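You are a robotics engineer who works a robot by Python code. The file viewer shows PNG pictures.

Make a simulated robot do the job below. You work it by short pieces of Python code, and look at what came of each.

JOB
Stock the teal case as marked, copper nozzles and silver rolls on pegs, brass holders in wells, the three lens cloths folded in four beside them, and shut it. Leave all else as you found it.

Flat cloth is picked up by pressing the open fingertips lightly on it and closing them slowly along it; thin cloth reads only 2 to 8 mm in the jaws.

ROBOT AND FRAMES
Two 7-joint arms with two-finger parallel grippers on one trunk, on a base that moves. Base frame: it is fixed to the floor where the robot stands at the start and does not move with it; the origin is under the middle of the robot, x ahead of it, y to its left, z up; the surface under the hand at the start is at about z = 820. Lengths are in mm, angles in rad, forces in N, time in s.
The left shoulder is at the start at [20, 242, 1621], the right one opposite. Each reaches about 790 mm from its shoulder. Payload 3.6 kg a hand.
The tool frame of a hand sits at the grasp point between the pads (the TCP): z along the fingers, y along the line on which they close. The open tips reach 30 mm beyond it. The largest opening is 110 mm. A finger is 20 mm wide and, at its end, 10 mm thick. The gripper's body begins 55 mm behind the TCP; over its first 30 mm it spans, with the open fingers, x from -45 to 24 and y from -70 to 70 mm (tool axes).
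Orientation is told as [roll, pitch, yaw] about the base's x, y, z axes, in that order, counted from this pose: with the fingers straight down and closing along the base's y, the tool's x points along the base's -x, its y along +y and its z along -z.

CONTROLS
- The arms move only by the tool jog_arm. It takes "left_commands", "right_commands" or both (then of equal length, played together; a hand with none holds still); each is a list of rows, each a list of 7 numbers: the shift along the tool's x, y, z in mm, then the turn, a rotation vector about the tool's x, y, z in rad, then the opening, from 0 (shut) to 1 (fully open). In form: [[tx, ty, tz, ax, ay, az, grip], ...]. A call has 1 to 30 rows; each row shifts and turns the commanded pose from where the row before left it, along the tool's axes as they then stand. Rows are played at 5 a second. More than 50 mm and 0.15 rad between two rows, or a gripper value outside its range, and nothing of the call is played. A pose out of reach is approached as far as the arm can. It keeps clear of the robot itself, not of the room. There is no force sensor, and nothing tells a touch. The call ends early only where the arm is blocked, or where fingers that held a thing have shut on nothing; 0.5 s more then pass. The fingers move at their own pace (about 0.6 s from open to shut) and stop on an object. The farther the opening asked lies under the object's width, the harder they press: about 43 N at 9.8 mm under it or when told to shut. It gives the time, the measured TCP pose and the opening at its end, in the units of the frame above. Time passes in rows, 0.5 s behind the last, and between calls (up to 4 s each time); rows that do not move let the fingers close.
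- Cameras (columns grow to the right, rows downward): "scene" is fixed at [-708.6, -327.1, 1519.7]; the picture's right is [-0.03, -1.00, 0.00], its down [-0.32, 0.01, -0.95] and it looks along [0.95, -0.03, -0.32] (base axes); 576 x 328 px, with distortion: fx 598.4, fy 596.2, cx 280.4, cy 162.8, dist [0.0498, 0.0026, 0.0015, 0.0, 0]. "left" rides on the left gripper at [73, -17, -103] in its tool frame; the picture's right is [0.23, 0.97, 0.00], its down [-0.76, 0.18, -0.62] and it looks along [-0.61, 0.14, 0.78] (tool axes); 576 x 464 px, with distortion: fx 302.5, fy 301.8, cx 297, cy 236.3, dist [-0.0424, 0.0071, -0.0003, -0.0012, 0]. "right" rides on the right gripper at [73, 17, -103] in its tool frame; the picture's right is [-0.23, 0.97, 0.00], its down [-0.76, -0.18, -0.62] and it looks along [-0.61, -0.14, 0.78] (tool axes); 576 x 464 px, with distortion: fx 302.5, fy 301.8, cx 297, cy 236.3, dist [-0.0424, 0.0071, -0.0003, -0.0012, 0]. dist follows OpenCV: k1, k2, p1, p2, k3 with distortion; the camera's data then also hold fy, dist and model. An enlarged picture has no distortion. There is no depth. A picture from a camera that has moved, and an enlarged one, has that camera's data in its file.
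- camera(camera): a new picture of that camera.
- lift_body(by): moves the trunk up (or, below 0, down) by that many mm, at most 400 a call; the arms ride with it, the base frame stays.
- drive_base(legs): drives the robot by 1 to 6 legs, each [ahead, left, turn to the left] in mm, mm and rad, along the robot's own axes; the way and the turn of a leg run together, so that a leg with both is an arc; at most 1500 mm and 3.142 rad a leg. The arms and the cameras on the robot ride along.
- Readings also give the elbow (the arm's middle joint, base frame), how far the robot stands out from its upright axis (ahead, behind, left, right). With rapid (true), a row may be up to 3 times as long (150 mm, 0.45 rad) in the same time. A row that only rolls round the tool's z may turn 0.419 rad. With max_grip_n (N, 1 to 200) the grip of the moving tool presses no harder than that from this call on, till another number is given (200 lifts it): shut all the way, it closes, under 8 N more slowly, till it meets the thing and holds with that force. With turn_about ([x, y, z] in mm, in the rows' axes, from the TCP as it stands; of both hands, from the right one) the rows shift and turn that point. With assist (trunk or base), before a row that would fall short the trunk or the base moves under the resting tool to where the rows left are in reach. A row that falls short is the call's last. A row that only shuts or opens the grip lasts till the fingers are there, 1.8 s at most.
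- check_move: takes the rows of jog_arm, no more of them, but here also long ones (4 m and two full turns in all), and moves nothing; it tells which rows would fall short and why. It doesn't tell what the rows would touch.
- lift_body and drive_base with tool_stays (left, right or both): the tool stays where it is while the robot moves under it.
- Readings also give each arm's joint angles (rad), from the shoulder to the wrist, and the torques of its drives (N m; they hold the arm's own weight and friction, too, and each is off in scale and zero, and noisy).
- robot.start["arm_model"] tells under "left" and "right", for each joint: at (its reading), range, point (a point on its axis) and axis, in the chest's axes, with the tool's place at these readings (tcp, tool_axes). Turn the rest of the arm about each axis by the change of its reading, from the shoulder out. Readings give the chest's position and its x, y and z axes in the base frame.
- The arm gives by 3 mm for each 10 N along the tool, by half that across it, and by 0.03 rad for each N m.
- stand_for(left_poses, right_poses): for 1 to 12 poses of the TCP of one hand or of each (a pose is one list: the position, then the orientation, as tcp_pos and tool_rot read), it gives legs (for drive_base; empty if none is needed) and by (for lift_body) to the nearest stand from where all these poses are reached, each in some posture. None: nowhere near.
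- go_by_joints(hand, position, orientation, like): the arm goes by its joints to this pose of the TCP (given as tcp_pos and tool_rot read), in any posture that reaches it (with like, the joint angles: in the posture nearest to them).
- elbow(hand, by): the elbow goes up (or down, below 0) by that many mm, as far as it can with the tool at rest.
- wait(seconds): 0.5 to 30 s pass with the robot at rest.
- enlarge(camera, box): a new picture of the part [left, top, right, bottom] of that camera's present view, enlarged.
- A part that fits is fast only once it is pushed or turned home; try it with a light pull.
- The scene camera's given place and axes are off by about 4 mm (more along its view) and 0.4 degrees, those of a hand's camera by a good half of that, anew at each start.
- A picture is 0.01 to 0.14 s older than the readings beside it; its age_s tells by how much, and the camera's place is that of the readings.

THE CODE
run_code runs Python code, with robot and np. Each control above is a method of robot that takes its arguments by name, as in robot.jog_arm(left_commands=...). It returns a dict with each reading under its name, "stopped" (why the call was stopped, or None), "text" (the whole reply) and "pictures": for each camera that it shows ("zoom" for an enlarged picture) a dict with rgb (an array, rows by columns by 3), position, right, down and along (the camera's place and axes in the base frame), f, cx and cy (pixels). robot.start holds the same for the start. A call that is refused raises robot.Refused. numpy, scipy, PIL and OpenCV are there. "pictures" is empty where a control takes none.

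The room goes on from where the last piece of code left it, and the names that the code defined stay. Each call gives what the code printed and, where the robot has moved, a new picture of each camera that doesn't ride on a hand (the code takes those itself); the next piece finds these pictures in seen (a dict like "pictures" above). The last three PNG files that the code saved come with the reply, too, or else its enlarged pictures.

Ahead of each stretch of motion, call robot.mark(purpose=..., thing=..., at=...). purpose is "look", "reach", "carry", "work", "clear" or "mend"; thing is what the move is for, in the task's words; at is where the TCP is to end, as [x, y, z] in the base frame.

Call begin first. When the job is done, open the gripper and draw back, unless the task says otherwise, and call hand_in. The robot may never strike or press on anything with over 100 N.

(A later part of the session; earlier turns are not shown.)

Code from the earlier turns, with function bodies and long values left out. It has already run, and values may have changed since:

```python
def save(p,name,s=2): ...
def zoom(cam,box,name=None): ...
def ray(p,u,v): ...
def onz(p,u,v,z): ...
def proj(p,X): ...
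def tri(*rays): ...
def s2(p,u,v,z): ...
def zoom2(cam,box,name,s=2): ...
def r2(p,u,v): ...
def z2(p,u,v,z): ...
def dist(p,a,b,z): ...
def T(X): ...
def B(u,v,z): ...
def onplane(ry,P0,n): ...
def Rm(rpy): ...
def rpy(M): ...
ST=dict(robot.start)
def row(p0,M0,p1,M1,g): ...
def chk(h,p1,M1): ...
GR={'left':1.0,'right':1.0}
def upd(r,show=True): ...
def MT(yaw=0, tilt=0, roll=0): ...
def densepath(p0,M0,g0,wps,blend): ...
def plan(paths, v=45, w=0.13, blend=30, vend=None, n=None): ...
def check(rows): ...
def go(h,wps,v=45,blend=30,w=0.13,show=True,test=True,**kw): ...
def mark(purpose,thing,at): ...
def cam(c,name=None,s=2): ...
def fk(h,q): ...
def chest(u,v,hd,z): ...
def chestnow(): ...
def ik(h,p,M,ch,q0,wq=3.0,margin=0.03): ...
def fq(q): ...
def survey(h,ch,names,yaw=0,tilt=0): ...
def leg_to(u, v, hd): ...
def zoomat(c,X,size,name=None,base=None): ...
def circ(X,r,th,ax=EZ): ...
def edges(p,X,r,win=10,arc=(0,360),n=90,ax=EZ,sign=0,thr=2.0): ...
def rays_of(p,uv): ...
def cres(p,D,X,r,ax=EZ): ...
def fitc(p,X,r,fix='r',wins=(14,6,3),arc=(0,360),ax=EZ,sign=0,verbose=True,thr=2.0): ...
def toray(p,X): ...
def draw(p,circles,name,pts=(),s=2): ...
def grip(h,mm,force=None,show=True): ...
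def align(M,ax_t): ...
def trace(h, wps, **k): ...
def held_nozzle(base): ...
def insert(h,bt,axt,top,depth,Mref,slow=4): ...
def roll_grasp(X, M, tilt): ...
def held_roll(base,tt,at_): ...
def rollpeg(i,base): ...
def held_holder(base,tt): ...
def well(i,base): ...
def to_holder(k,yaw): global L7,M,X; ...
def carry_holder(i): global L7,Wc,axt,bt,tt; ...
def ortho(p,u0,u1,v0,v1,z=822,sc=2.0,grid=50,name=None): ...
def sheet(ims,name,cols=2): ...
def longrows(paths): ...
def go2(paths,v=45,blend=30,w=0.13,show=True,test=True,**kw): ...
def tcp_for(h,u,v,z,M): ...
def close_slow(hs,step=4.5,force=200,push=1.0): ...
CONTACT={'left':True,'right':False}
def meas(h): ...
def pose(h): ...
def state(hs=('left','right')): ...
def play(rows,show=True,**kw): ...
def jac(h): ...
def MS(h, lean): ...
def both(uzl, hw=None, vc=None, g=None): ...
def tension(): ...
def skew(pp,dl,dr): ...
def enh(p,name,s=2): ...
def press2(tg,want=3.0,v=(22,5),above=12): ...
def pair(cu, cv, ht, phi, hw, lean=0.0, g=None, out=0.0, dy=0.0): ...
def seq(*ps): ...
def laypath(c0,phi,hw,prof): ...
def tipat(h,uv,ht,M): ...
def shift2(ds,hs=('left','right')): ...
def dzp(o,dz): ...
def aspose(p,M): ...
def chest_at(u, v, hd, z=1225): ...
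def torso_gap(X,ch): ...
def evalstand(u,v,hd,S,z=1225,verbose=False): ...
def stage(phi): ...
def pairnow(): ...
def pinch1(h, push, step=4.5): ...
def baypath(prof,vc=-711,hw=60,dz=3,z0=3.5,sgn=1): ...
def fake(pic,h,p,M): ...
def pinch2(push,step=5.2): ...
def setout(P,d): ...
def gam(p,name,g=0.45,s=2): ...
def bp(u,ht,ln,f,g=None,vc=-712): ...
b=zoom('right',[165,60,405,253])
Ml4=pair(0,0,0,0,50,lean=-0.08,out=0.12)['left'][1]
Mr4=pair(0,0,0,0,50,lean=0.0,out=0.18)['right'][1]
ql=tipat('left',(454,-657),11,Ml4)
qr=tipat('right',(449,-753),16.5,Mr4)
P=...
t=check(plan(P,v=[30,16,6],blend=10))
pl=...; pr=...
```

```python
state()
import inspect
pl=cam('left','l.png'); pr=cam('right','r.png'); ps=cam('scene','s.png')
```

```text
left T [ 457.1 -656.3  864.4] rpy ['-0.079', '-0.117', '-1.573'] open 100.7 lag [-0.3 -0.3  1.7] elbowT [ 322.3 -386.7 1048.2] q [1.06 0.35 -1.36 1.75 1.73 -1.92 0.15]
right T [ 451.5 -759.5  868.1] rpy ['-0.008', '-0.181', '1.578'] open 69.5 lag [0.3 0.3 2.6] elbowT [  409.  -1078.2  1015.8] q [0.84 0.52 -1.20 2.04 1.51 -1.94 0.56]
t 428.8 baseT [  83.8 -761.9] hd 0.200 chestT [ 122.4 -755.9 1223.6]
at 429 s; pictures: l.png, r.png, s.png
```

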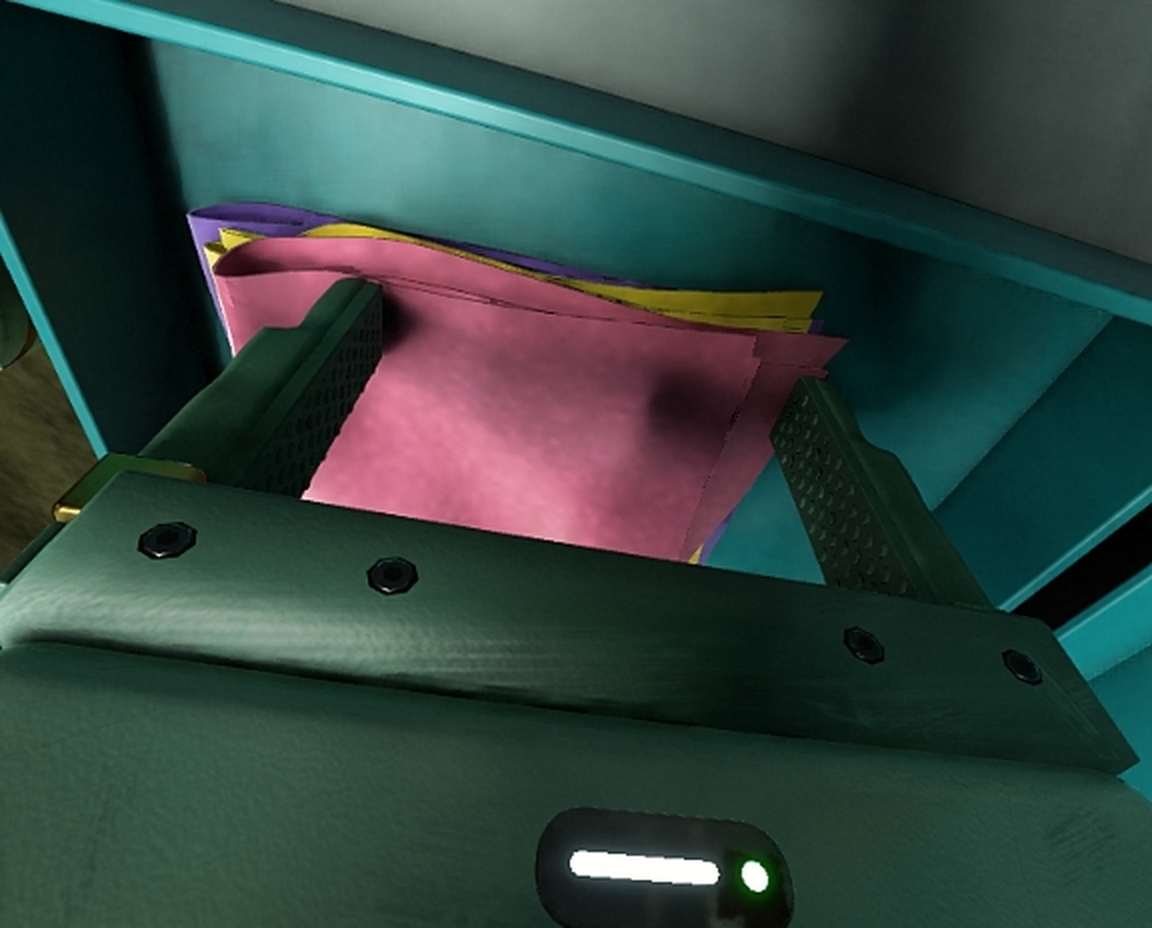

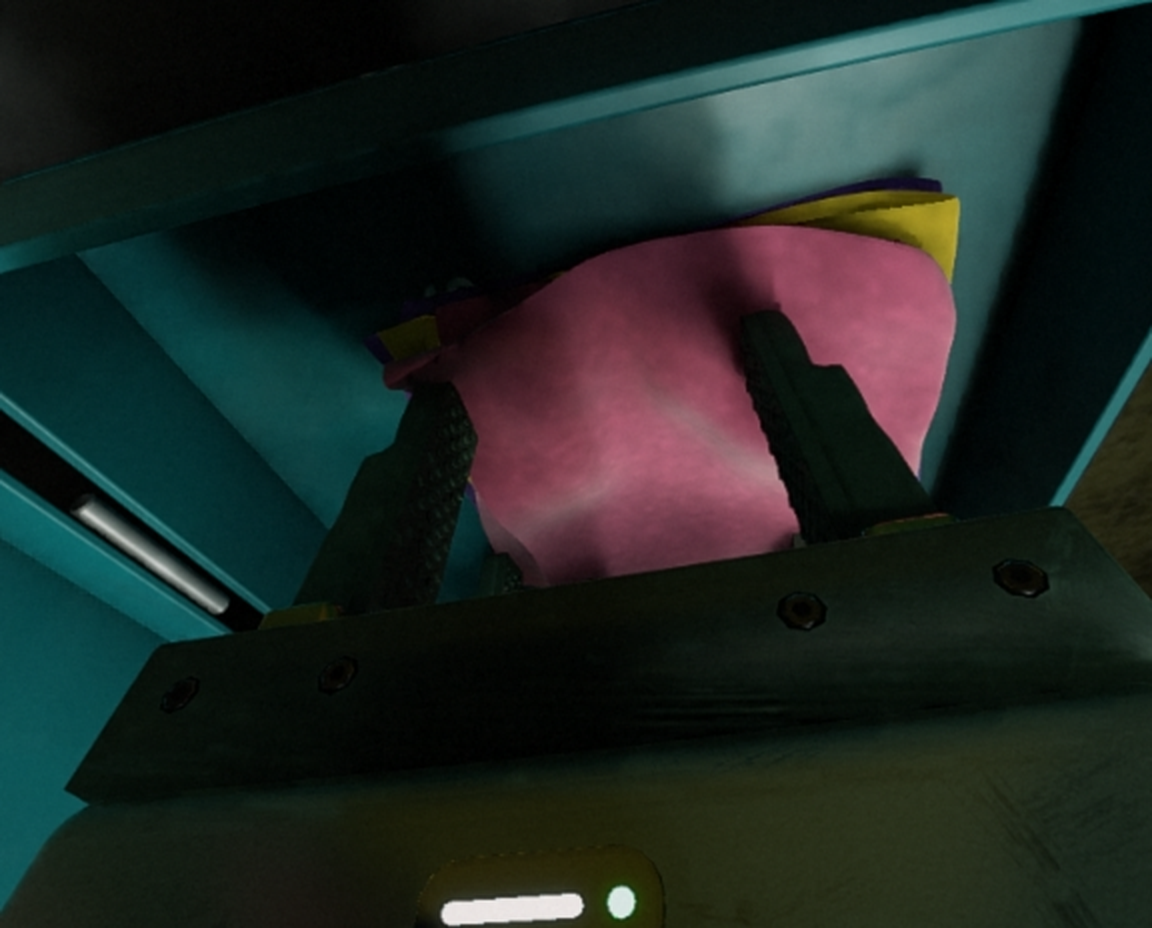

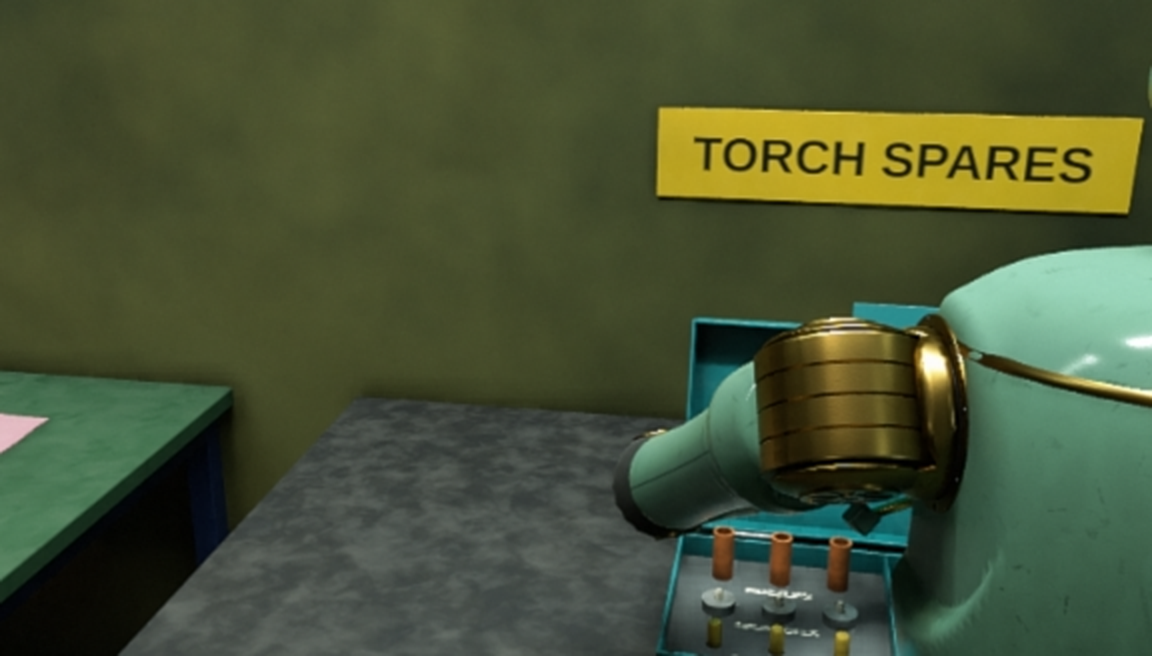

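```python
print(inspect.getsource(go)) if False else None
mark('clear','lens cloth (pink)',[447,-790,950])
go('right',[(np.array([451.5,-762,900.]),Mr4,70/110),(np.array([447,-790,950.]),Mr4,70/110)],v=30,blend=15)
CONTACT['right']=False
pr=cam('right','r.png'); pl=cam('left','l.png')
o=ortho(pr,330,580,-840,-590,z=836,sc=3.5,name='o.png')
```

```text
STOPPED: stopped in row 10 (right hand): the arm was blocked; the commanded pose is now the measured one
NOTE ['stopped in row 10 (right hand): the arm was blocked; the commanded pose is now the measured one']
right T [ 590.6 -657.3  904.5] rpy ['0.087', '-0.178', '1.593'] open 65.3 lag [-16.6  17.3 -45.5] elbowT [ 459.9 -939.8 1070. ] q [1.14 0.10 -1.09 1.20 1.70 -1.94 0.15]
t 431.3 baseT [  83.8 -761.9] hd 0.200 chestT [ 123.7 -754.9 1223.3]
at 432 s; pictures: scene, r.png, l.png, o.png
```

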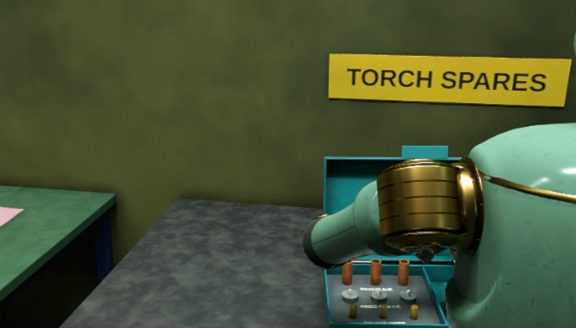

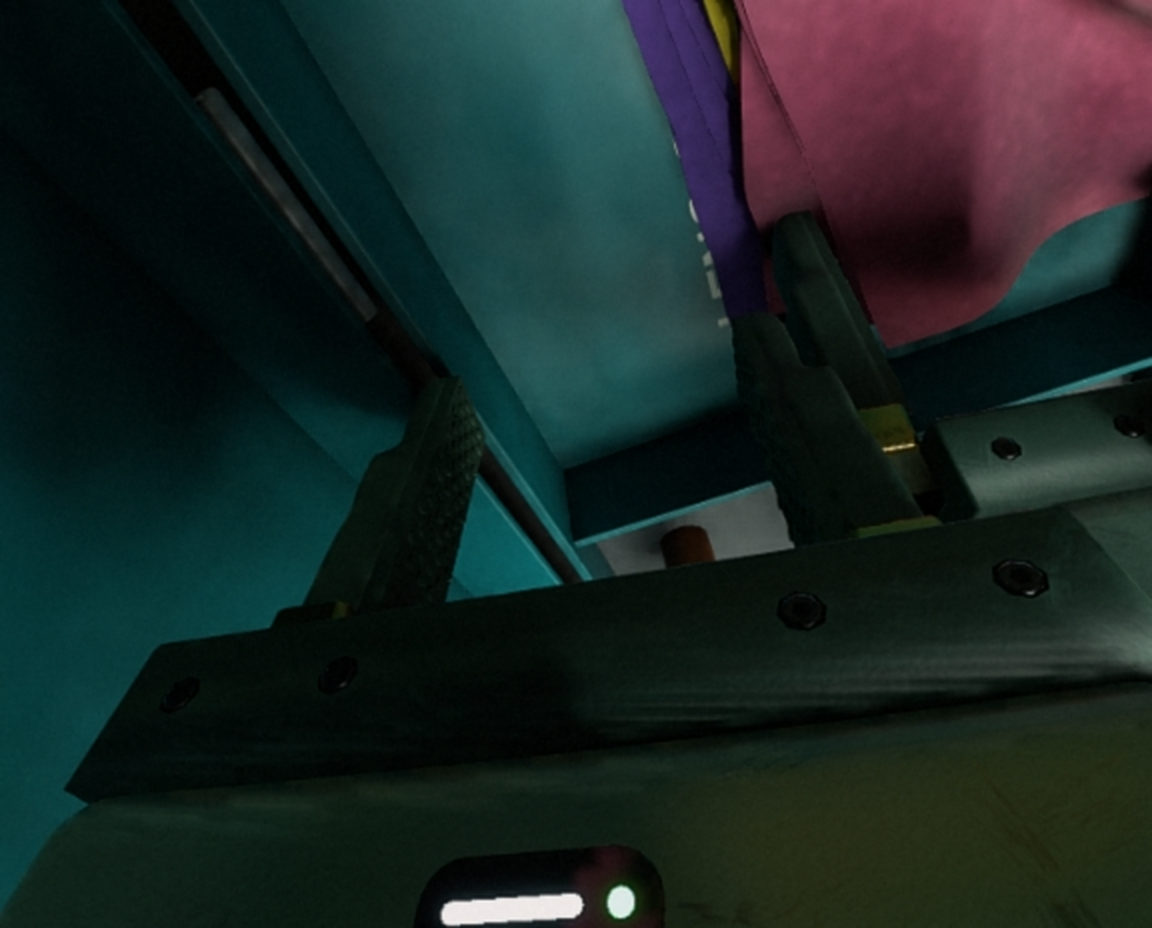

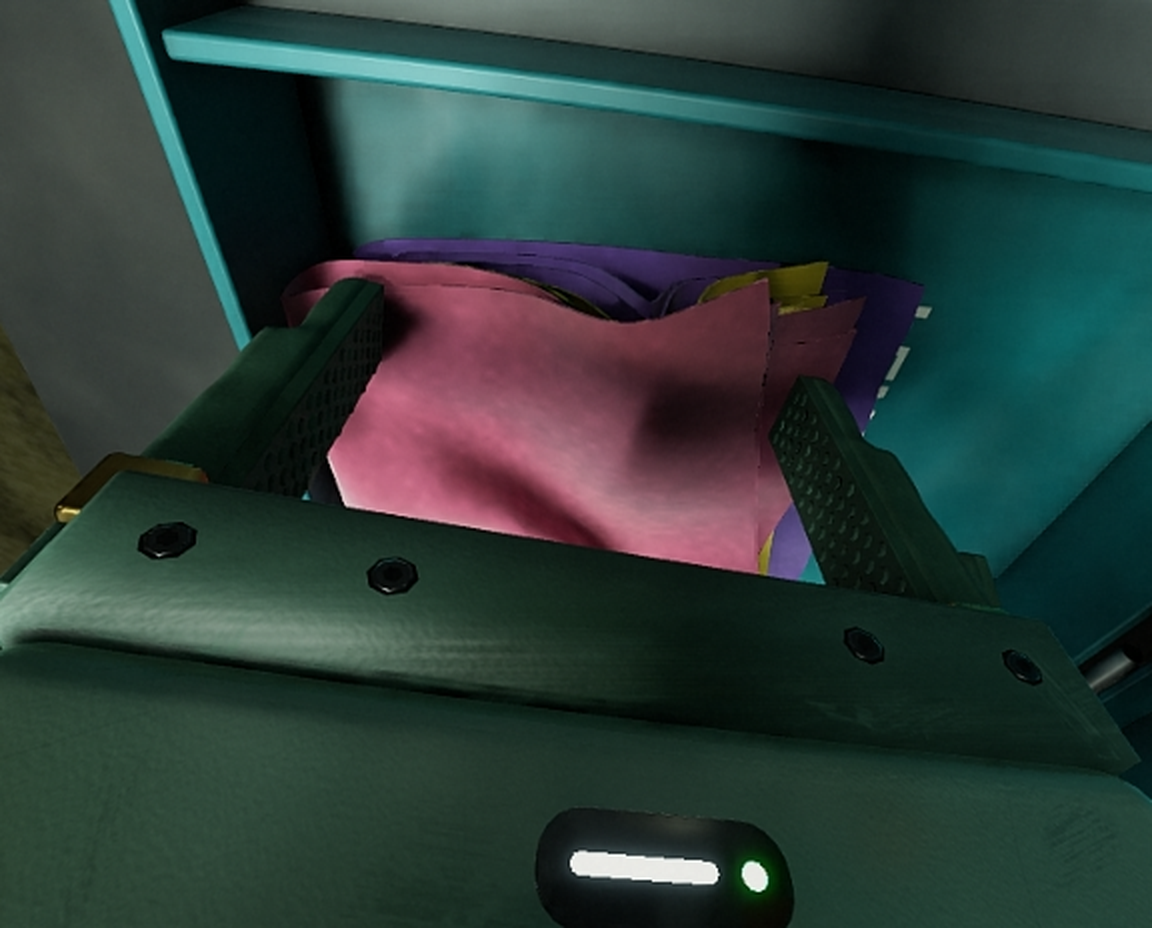

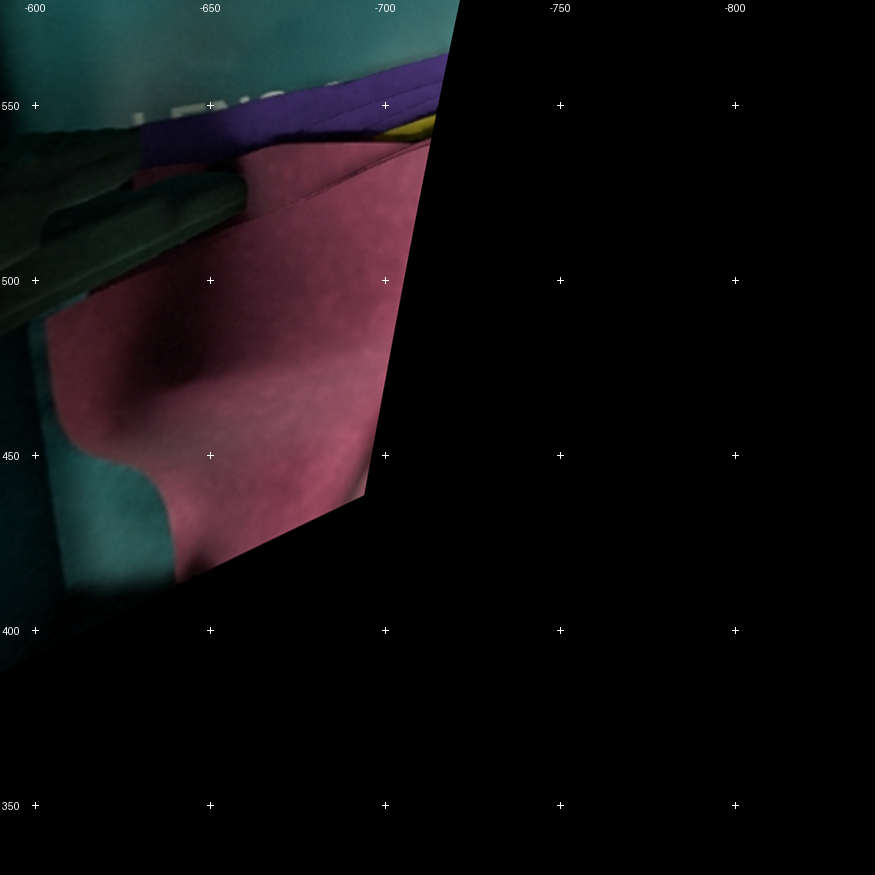

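```python
state()
print('pose right',pose('right')[0], T(pose('right')[0]))
print('pose left',pose('left')[0], T(pose('left')[0]), CONTACT)
print('ql',ql,'qr',qr)
print('GR',GR)
try: print(tension())
except Exception as e: print(e)
print(z2(pl,175,35,864), z2(pl,1150,150,864), z2(pl,115,0,864), z2(pl,240,340,864))
zs=zoom2('scene',[300,130,500,328],'zs.png')
ol=ortho(pl,330,640,-760,-520,z=864,sc=3.0,name='ol.png')
orr=ortho(pr,400,680,-780,-520,z=864,sc=3.0,name='or.png')
```

```text
left T [ 471.3 -646.9  869.2] rpy ['-0.057', '-0.145', '-1.536'] open 100.3 lag [13.9  9.1  6.5] elbowT [ 319.5 -379.9 1050.1] q [1.06 0.38 -1.32 1.74 1.71 -1.88 0.13]
right T [ 590.6 -657.3  904.5] rpy ['0.087', '-0.178', '1.593'] open 65.3 lag [-16.6  17.3 -45.5] elbowT [ 459.9 -939.8 1070. ] q [1.14 0.10 -1.09 1.20 1.70 -1.94 0.15]
t 431.3 baseT [  83.8 -761.9] hd 0.200 chestT [ 123.7 -754.9 1223.3]
pose right [ 434.5 -769.5  904.5] [ 590.6 -657.3  904.5]
pose left [ 304.7 -739.4  862.7] [ 457.4 -656.   862.7] {'left': True, 'right': False}
ql [ 304.7 -739.4  862.7] qr [ 276.2 -839.4  865.5]
GR {'left': 0.9090909090909091, 'right': 0.6363636363636364}
push (u,v) N [array([-0.3, -0.1]), array([1.3, 0.9])]
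None
[ 257.7 -665.4  864. ] [ 397.  -671.3  864. ] [ 250.7 -661.4  864. ] [ 247.2 -717.7  864. ]
at 432 s; pictures: zs.png, ol.png, or.png
```

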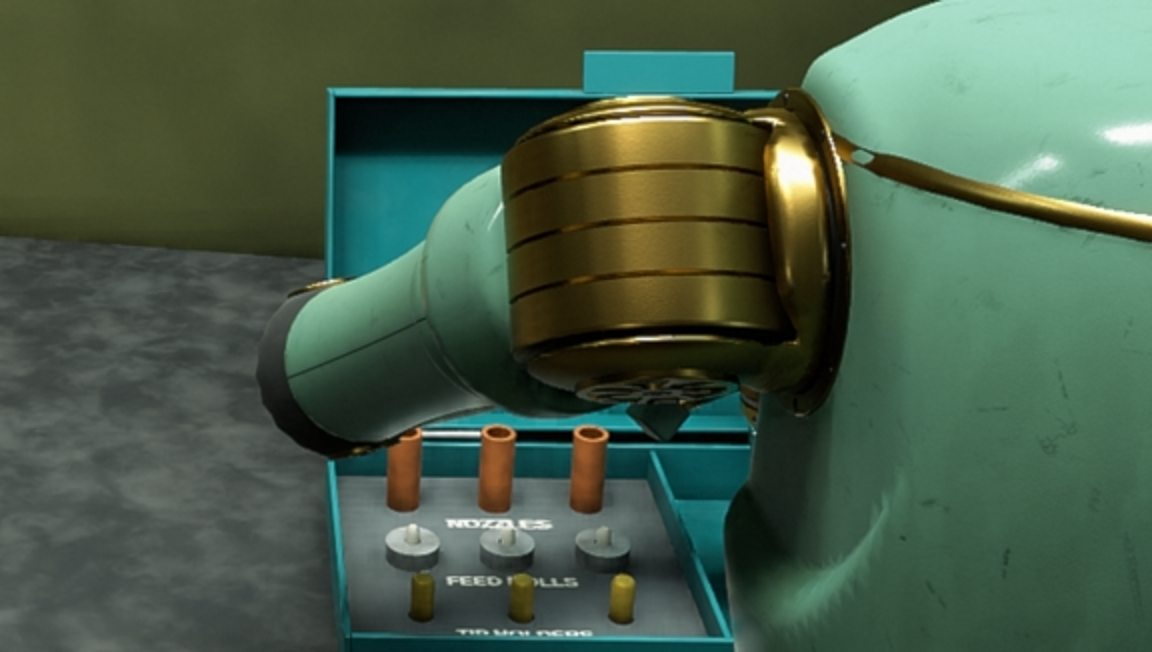

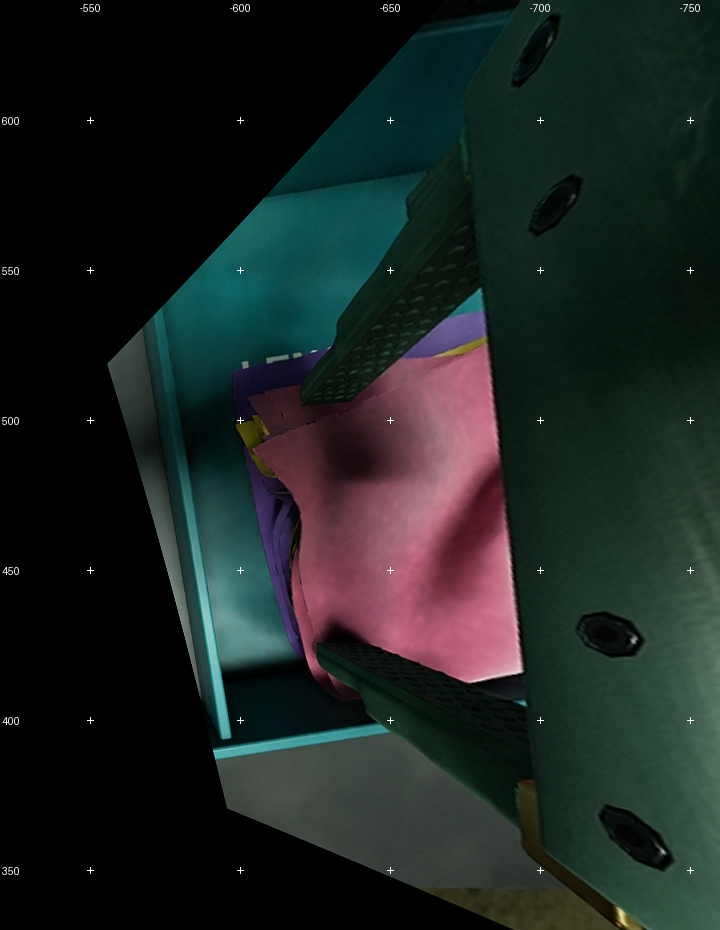

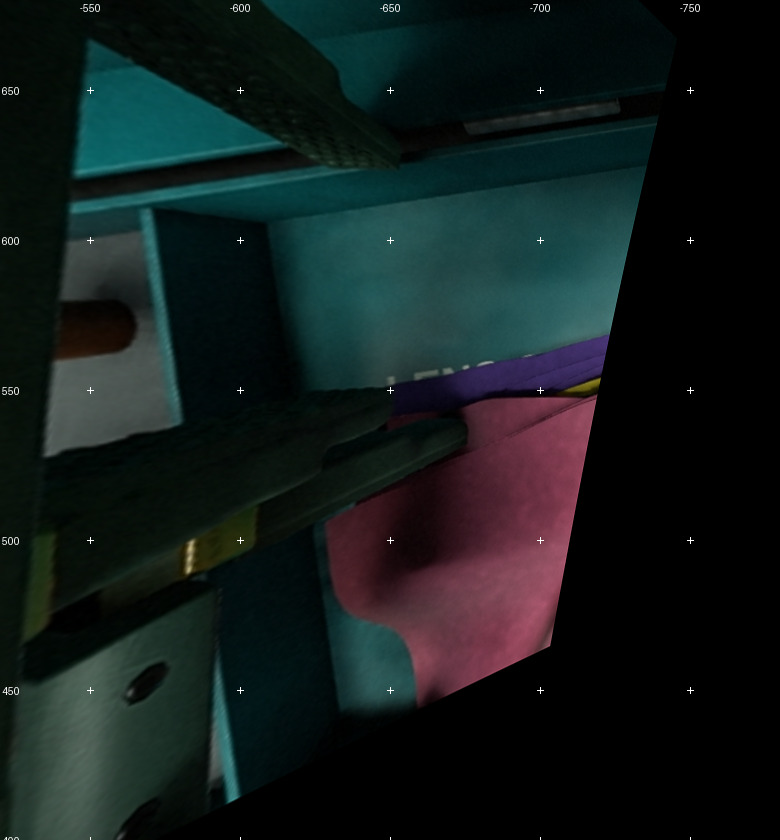

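```python
p0,M0=meas('right')[:2]
W=[(B(578,-700,912),M0,60/110),(B(545,-765,935),Mr4,60/110),(B(500,-790,975),Mr4,60/110)]
for w_ in W: print('table',T(w_[0]))
assert np.linalg.norm(W[0][0]-p0)<60
mark('mend','right hand away from the lid of the teal case',[float(x) for x in W[-1][0]])
go('right',W,v=22,blend=20)
state()
pr=cam('right','r.png'); pl=cam('left','l.png')
o=ortho(pr,350,680,-860,-540,z=836,sc=2.8,name='o.png')
```

```text
table [ 578. -700.  912.]
table [ 545. -765.  935.]
table [ 500. -790.  975.]
right T [ 499.9 -789.6  974. ] rpy ['-0.013', '-0.181', '1.567'] open 59.8 lag [-0.1  0.4 -1. ] elbowT [  451.6 -1100.5  1090.1] q [1.13 0.63 -1.13 2.09 1.91 -2.06 0.64]
t 434.8 baseT [  83.8 -761.9] hd 0.200 chestT [ 123.2 -755.6 1223.1]
left T [ 471.2 -647.4  869.6] rpy ['-0.059', '-0.141', '-1.538'] open 100.3 lag [13.8  8.6  6.9] elbowT [ 319.5 -379.9 1050.1] q [1.06 0.37 -1.32 1.74 1.72 -1.89 0.13]
right T [ 499.9 -789.6  974. ] rpy ['-0.013', '-0.181', '1.567'] open 59.8 lag [-0.1  0.4 -1. ] elbowT [  451.6 -1100.5  1090.1] q [1.13 0.63 -1.13 2.09 1.91 -2.06 0.64]
t 434.8 baseT [  83.8 -761.9] hd 0.200 chestT [ 123.2 -755.6 1223.1]
at 435 s; pictures: scene, r.png, l.png, o.png
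```

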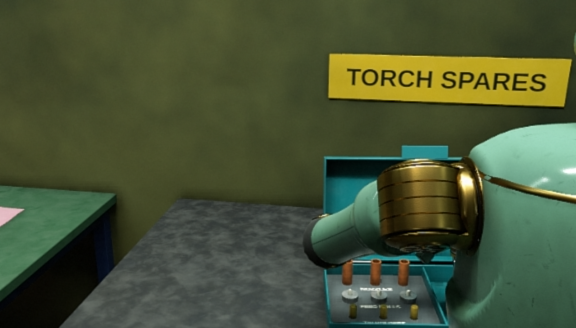

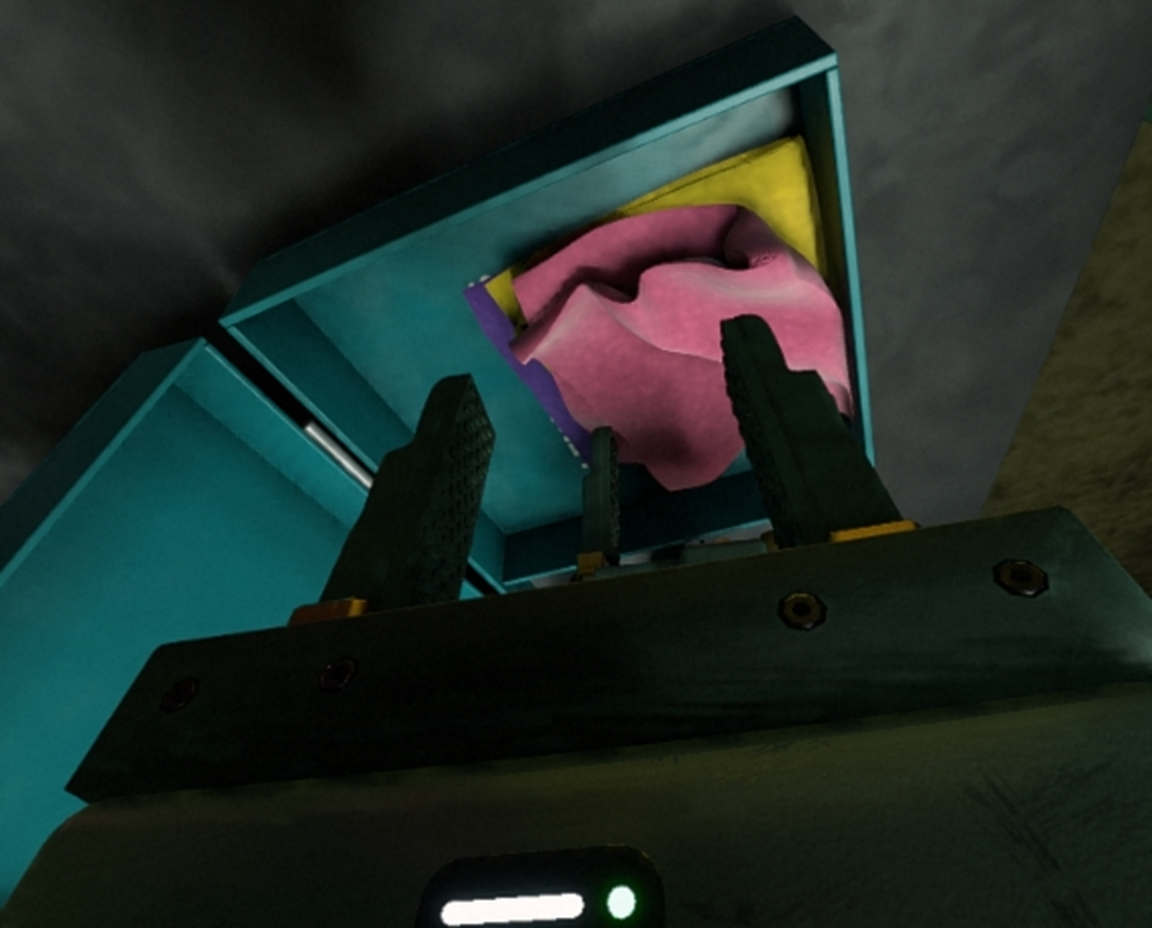

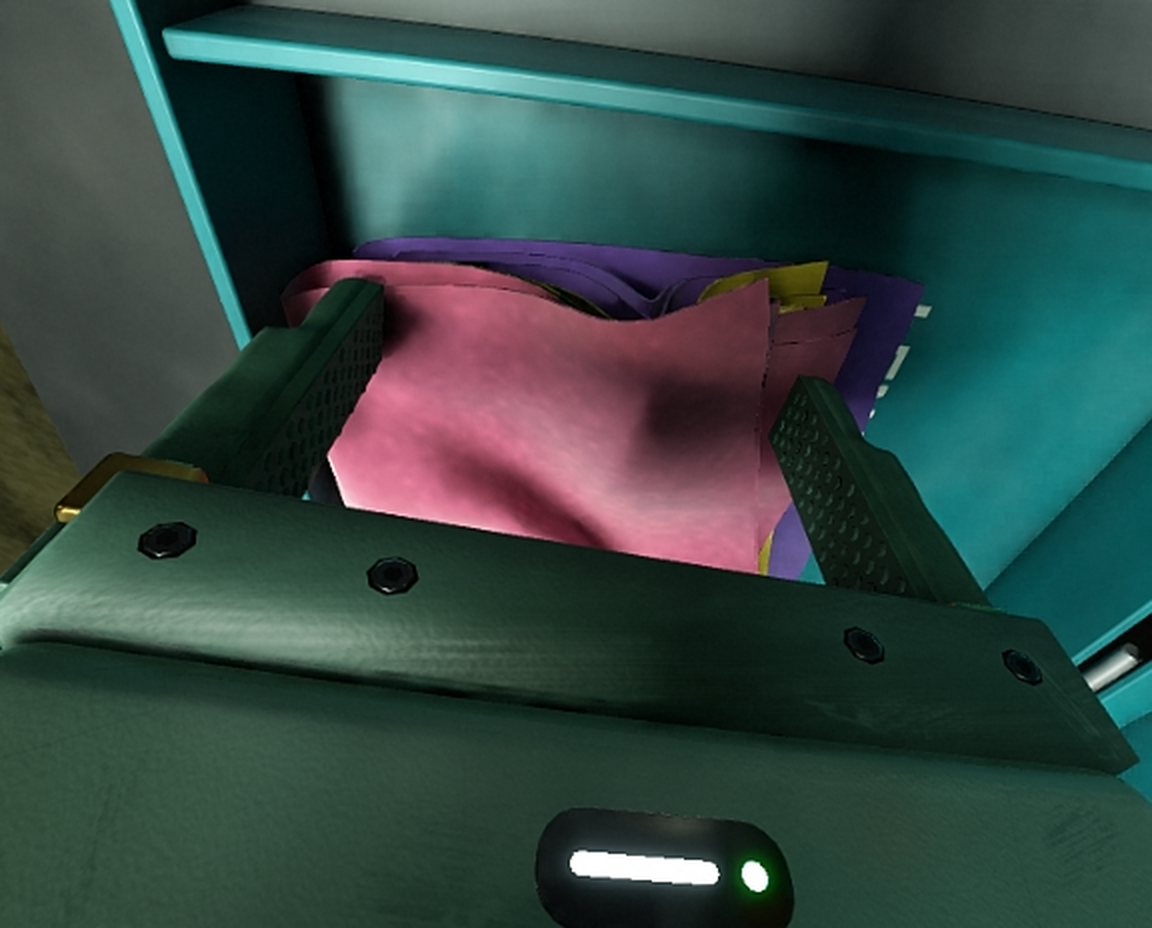

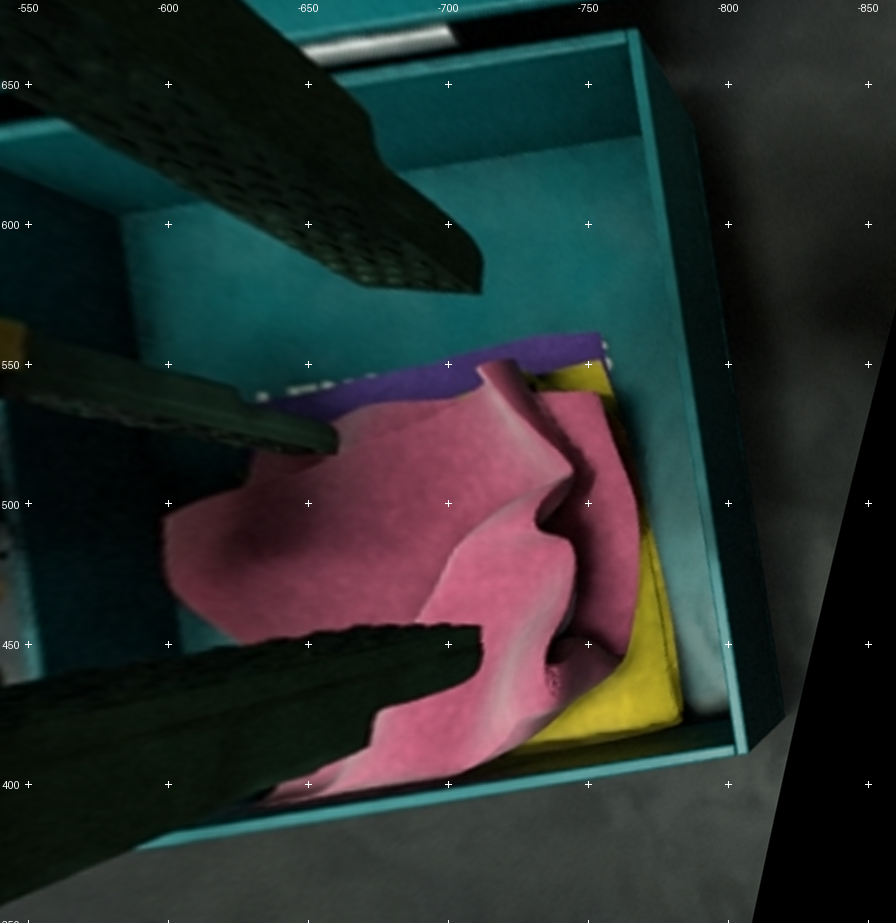

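```python
CONTACT['left']=False
z1=zoom2('left',[130,90,480,300],'z1.png')
z2_=zoom2('right',[215,50,445,260],'z2.png')
# case corners from the right camera (rim height)
for nm,px in dict(front_right=(838,55),back_right=(220,323),front_left_pt=(873,462),div_back=(503,583)).items():
    print(nm,T(z2(pr,px[0],px[1],864)))
for nm,px in dict(div_front=(168,40),div_far=(1150,180),front_a=(118,0),front_b=(243,340)).items():
    print(nm,T(z2(pl,px[0],px[1],864)))
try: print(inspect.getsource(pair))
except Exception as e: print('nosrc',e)
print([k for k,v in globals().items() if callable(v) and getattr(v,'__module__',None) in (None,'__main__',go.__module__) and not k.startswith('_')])
o=ortho(pr,350,680,-860,-540,z=864,sc=2.8,name='o.png')
```

```text
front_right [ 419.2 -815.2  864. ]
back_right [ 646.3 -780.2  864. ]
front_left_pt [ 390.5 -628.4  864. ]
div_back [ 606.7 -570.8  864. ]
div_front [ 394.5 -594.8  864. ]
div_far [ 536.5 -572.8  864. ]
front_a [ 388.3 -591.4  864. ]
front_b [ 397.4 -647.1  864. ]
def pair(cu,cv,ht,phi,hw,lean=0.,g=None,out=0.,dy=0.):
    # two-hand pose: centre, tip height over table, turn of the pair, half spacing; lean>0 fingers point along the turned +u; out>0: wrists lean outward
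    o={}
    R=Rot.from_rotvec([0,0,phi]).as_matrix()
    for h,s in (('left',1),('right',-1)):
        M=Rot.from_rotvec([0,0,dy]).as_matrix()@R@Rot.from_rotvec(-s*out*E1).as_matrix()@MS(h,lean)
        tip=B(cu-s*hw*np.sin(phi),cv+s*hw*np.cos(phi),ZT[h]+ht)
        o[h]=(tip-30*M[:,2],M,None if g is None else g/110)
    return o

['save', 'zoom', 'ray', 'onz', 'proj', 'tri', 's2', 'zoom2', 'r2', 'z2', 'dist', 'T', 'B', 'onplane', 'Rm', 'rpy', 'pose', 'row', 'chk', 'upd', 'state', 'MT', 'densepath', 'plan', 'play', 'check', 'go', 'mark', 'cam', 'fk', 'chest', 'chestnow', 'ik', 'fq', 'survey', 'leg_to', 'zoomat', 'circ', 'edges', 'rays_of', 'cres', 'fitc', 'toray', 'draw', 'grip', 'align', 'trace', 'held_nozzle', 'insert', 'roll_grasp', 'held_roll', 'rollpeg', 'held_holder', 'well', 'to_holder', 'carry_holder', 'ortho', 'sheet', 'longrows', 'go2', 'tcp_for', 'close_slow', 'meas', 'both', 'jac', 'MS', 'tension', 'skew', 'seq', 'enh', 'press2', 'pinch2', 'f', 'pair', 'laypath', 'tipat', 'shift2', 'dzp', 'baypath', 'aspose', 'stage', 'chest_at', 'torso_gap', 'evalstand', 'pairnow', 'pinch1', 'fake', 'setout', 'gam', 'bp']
at 435 s; pictures: z1.png, z2.png, o.png
```

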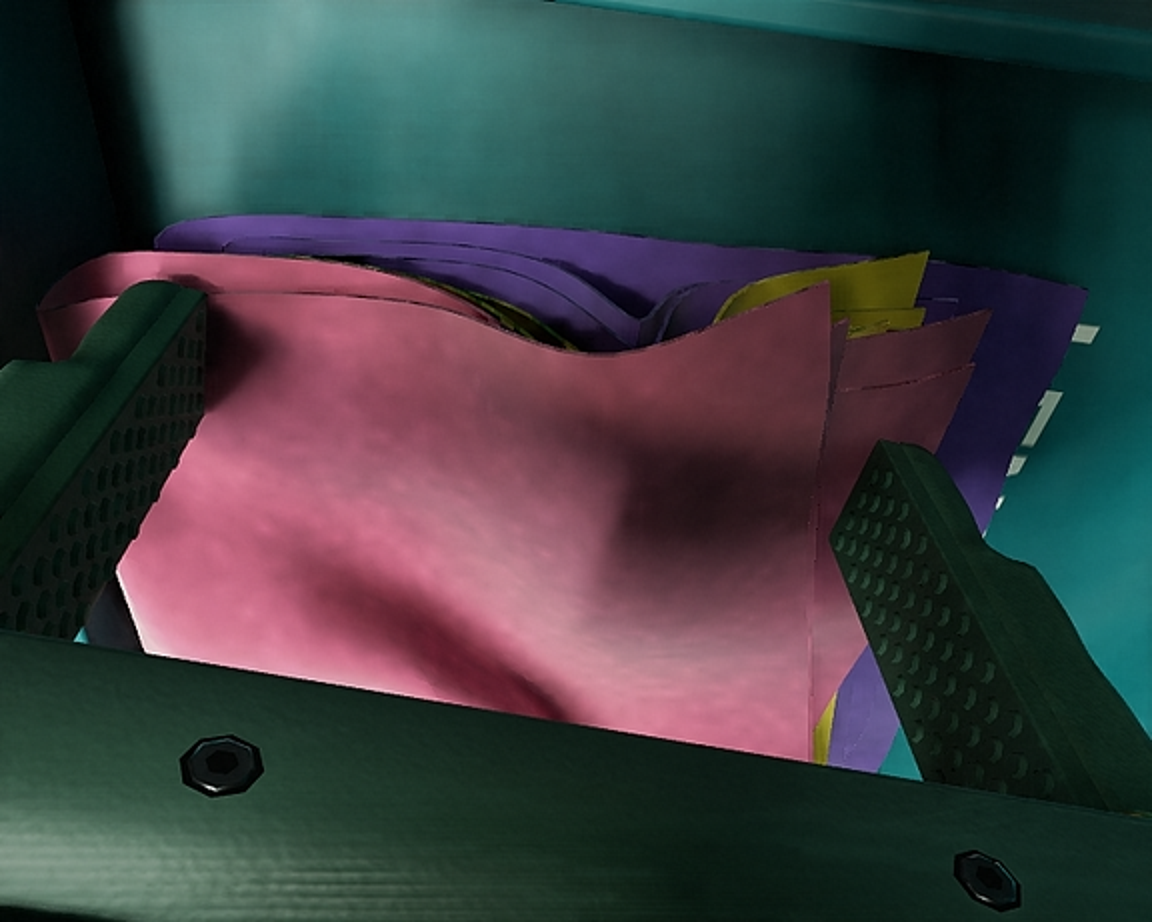

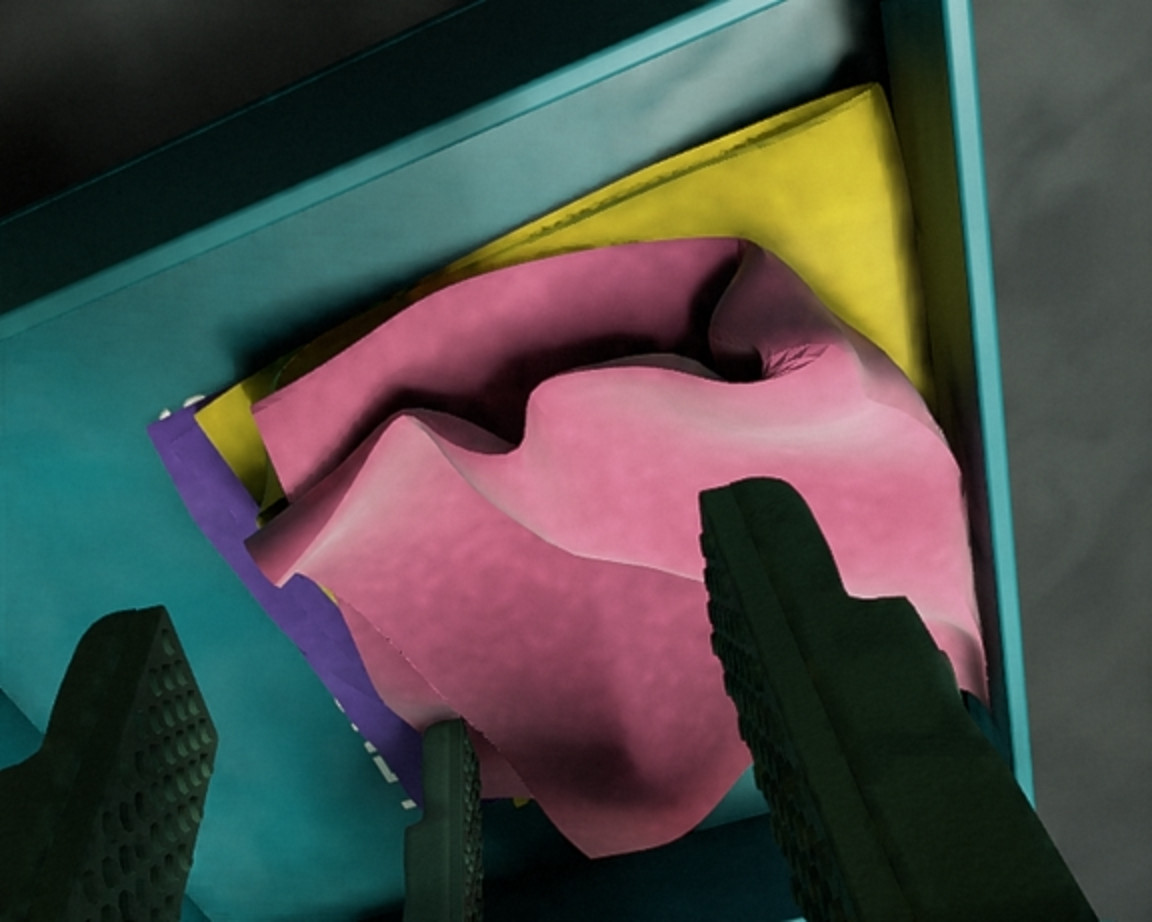

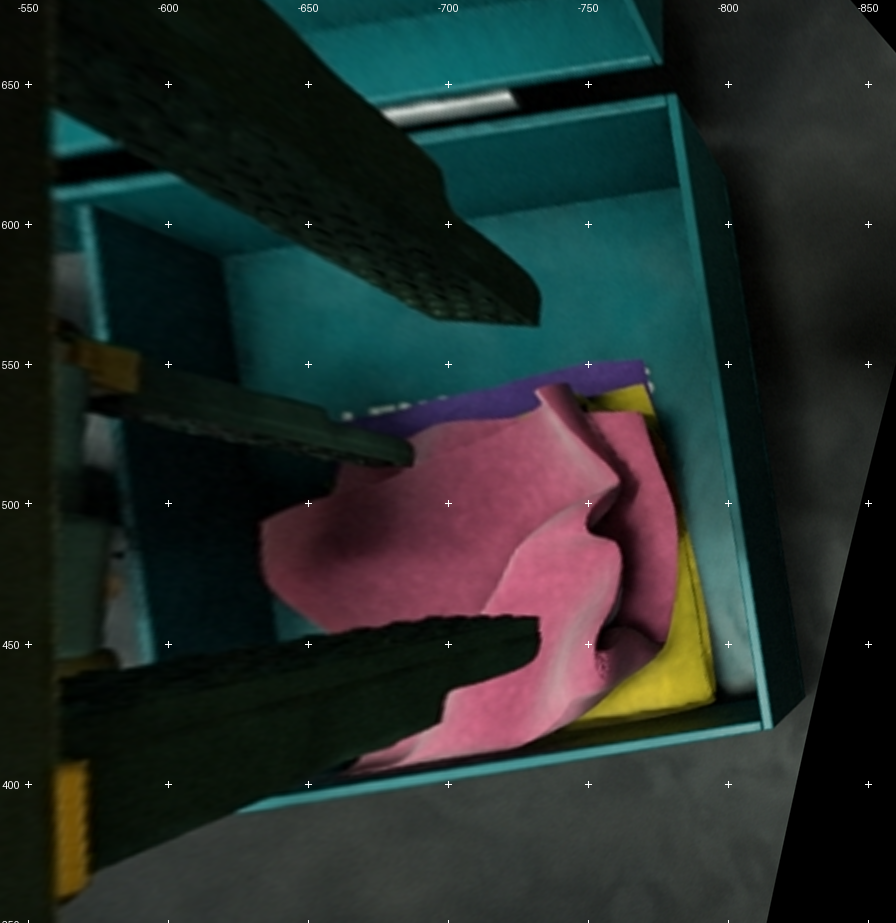

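```python
for nm,px,z in (('purple bottom corner',(1089,290),824),('purple bottom edge',(987,533),824),('purple upper corner',(957,298),827),('yellow c1',(928,252),832),('yellow c2',(925,310),831),('pink c1',(992,310),835),('pink c2',(975,363),836),('pink top corner',(829,283),845),('purple near',(155,243),825),('pink near',(40,305),842),('far tip',(905,443),838)):
    print(nm,T(z2(z1,px[0],px[1],z)))
for nm,l_,r_ in (('purple bottom corner',(1089,290),None),('pink top corner',(829,283),(592,857))):
    if r_: X,e_=tri(r2(z1,*l_),r2(z2_,*r_)); print(nm,T(X),e_)
for nm,px,z in (('purple far right',(148,428),824),('yellow far right',(195,413),831),('pink bottom far right',(252,408),838),('pink top far right',(245,541),845),('yellow near right',(878,85),832),('pink near right',(745,240),840)):
    print(nm,T(z2(z2_,px[0],px[1],z)))
p,M=meas('left')
for s in (1,-1):
    print('finger',T(p+M@[0,s*55,30]),T(p+M@[0,s*50,30]))
print(ST['left_joint torques'])
```

```text
purple bottom corner [ 539.8 -612.2  824. ]
purple bottom edge [ 552.  -657.6  824. ]
purple upper corner [ 521.4 -617.5  827. ]
yellow c1 [ 511.9 -610.6  832. ]
yellow c2 [ 516.4 -618.8  831. ]
pink c1 [ 523.  -614.4  835. ]
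pink c2 [ 524.8 -621.8  836. ]
pink top corner [ 497.2 -612.8  845. ]
purple near [ 405.2 -645.4  825. ]
pink near [ 395.2 -649.6  842. ]
far tip [ 521.6 -636.   838. ]
pink top corner [ 495.1 -611.8  847.2] [1.3051620801837736, 1.3051620801838768]
purple far right [ 565. -747.  824.]
yellow far right [ 552.3 -751.7  831. ]
pink bottom far right [ 539.2 -753.8  838. ]
pink top far right [ 548.7 -729.5  845. ]
yellow near right [ 421.1 -781.4  832. ]
pink near right [ 445.3 -764.7  840. ]
finger [ 524.4 -650.3  836.7] [ 519.4 -650.5  837. ]
finger [ 414.7 -653.   843.2] [ 419.6 -652.9  842.9]
[10.71, -1.21, 4.62, 3.94, 0.03, 0.06, 0.1]
at 435 s; pictures: none, as the robot has not moved
```

```python
def chkT(W,name=''):
    for w_ in W: print(name,'table',T(w_[0]),None if w_[2] is None else round(w_[2]*110))
Ml5=pair(0,0,0,0,50,lean=0.0,out=0.12,dy=0.15)['left'][1]
p0,M0=meas('left')
q5=tipat('left',(510,-644),9.5,Ml5)
W=[(p0+B(2,0,30),M0,100/110),(q5+[0,0,40],Ml5,0.),(q5+[0,0,12],Ml5,0.),(q5,Ml5,0.)]
chkT(W)
assert max(np.linalg.norm(w_[0]-p0) for w_ in W)<70
mark('mend','lens cloths (smooth the hump)',q5)
go('left',W,v=[18,18,14,5],blend=6)
CONTACT['left']=True
pl=cam('left','l.png'); z1=zoom2('left',[130,70,480,280],'z1.png'); z2_=zoom2('right',[215,50,445,260],'z2.png')
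```

```text
table [ 473.2 -647.4  899.6] 100
 table [ 510.8 -642.9  901.3] 0
 table [ 510.8 -642.9  873.3] 0
 table [ 510.8 -642.9  861.3] 0
left T [ 510.7 -643.7  864.1] rpy ['-0.003', '-0.117', '-1.421'] open 0.0 lag [-0.1 -0.8  2.8] elbowT [ 329.9 -393.  1055. ] q [1.08 0.33 -1.32 1.61 1.63 -1.83 0.15]
t 437.0 baseT [  83.8 -761.9] hd 0.200 chestT [ 122.9 -755.7 1223.5]
at 437 s; pictures: scene, l.png, z1.png, z2.png
```

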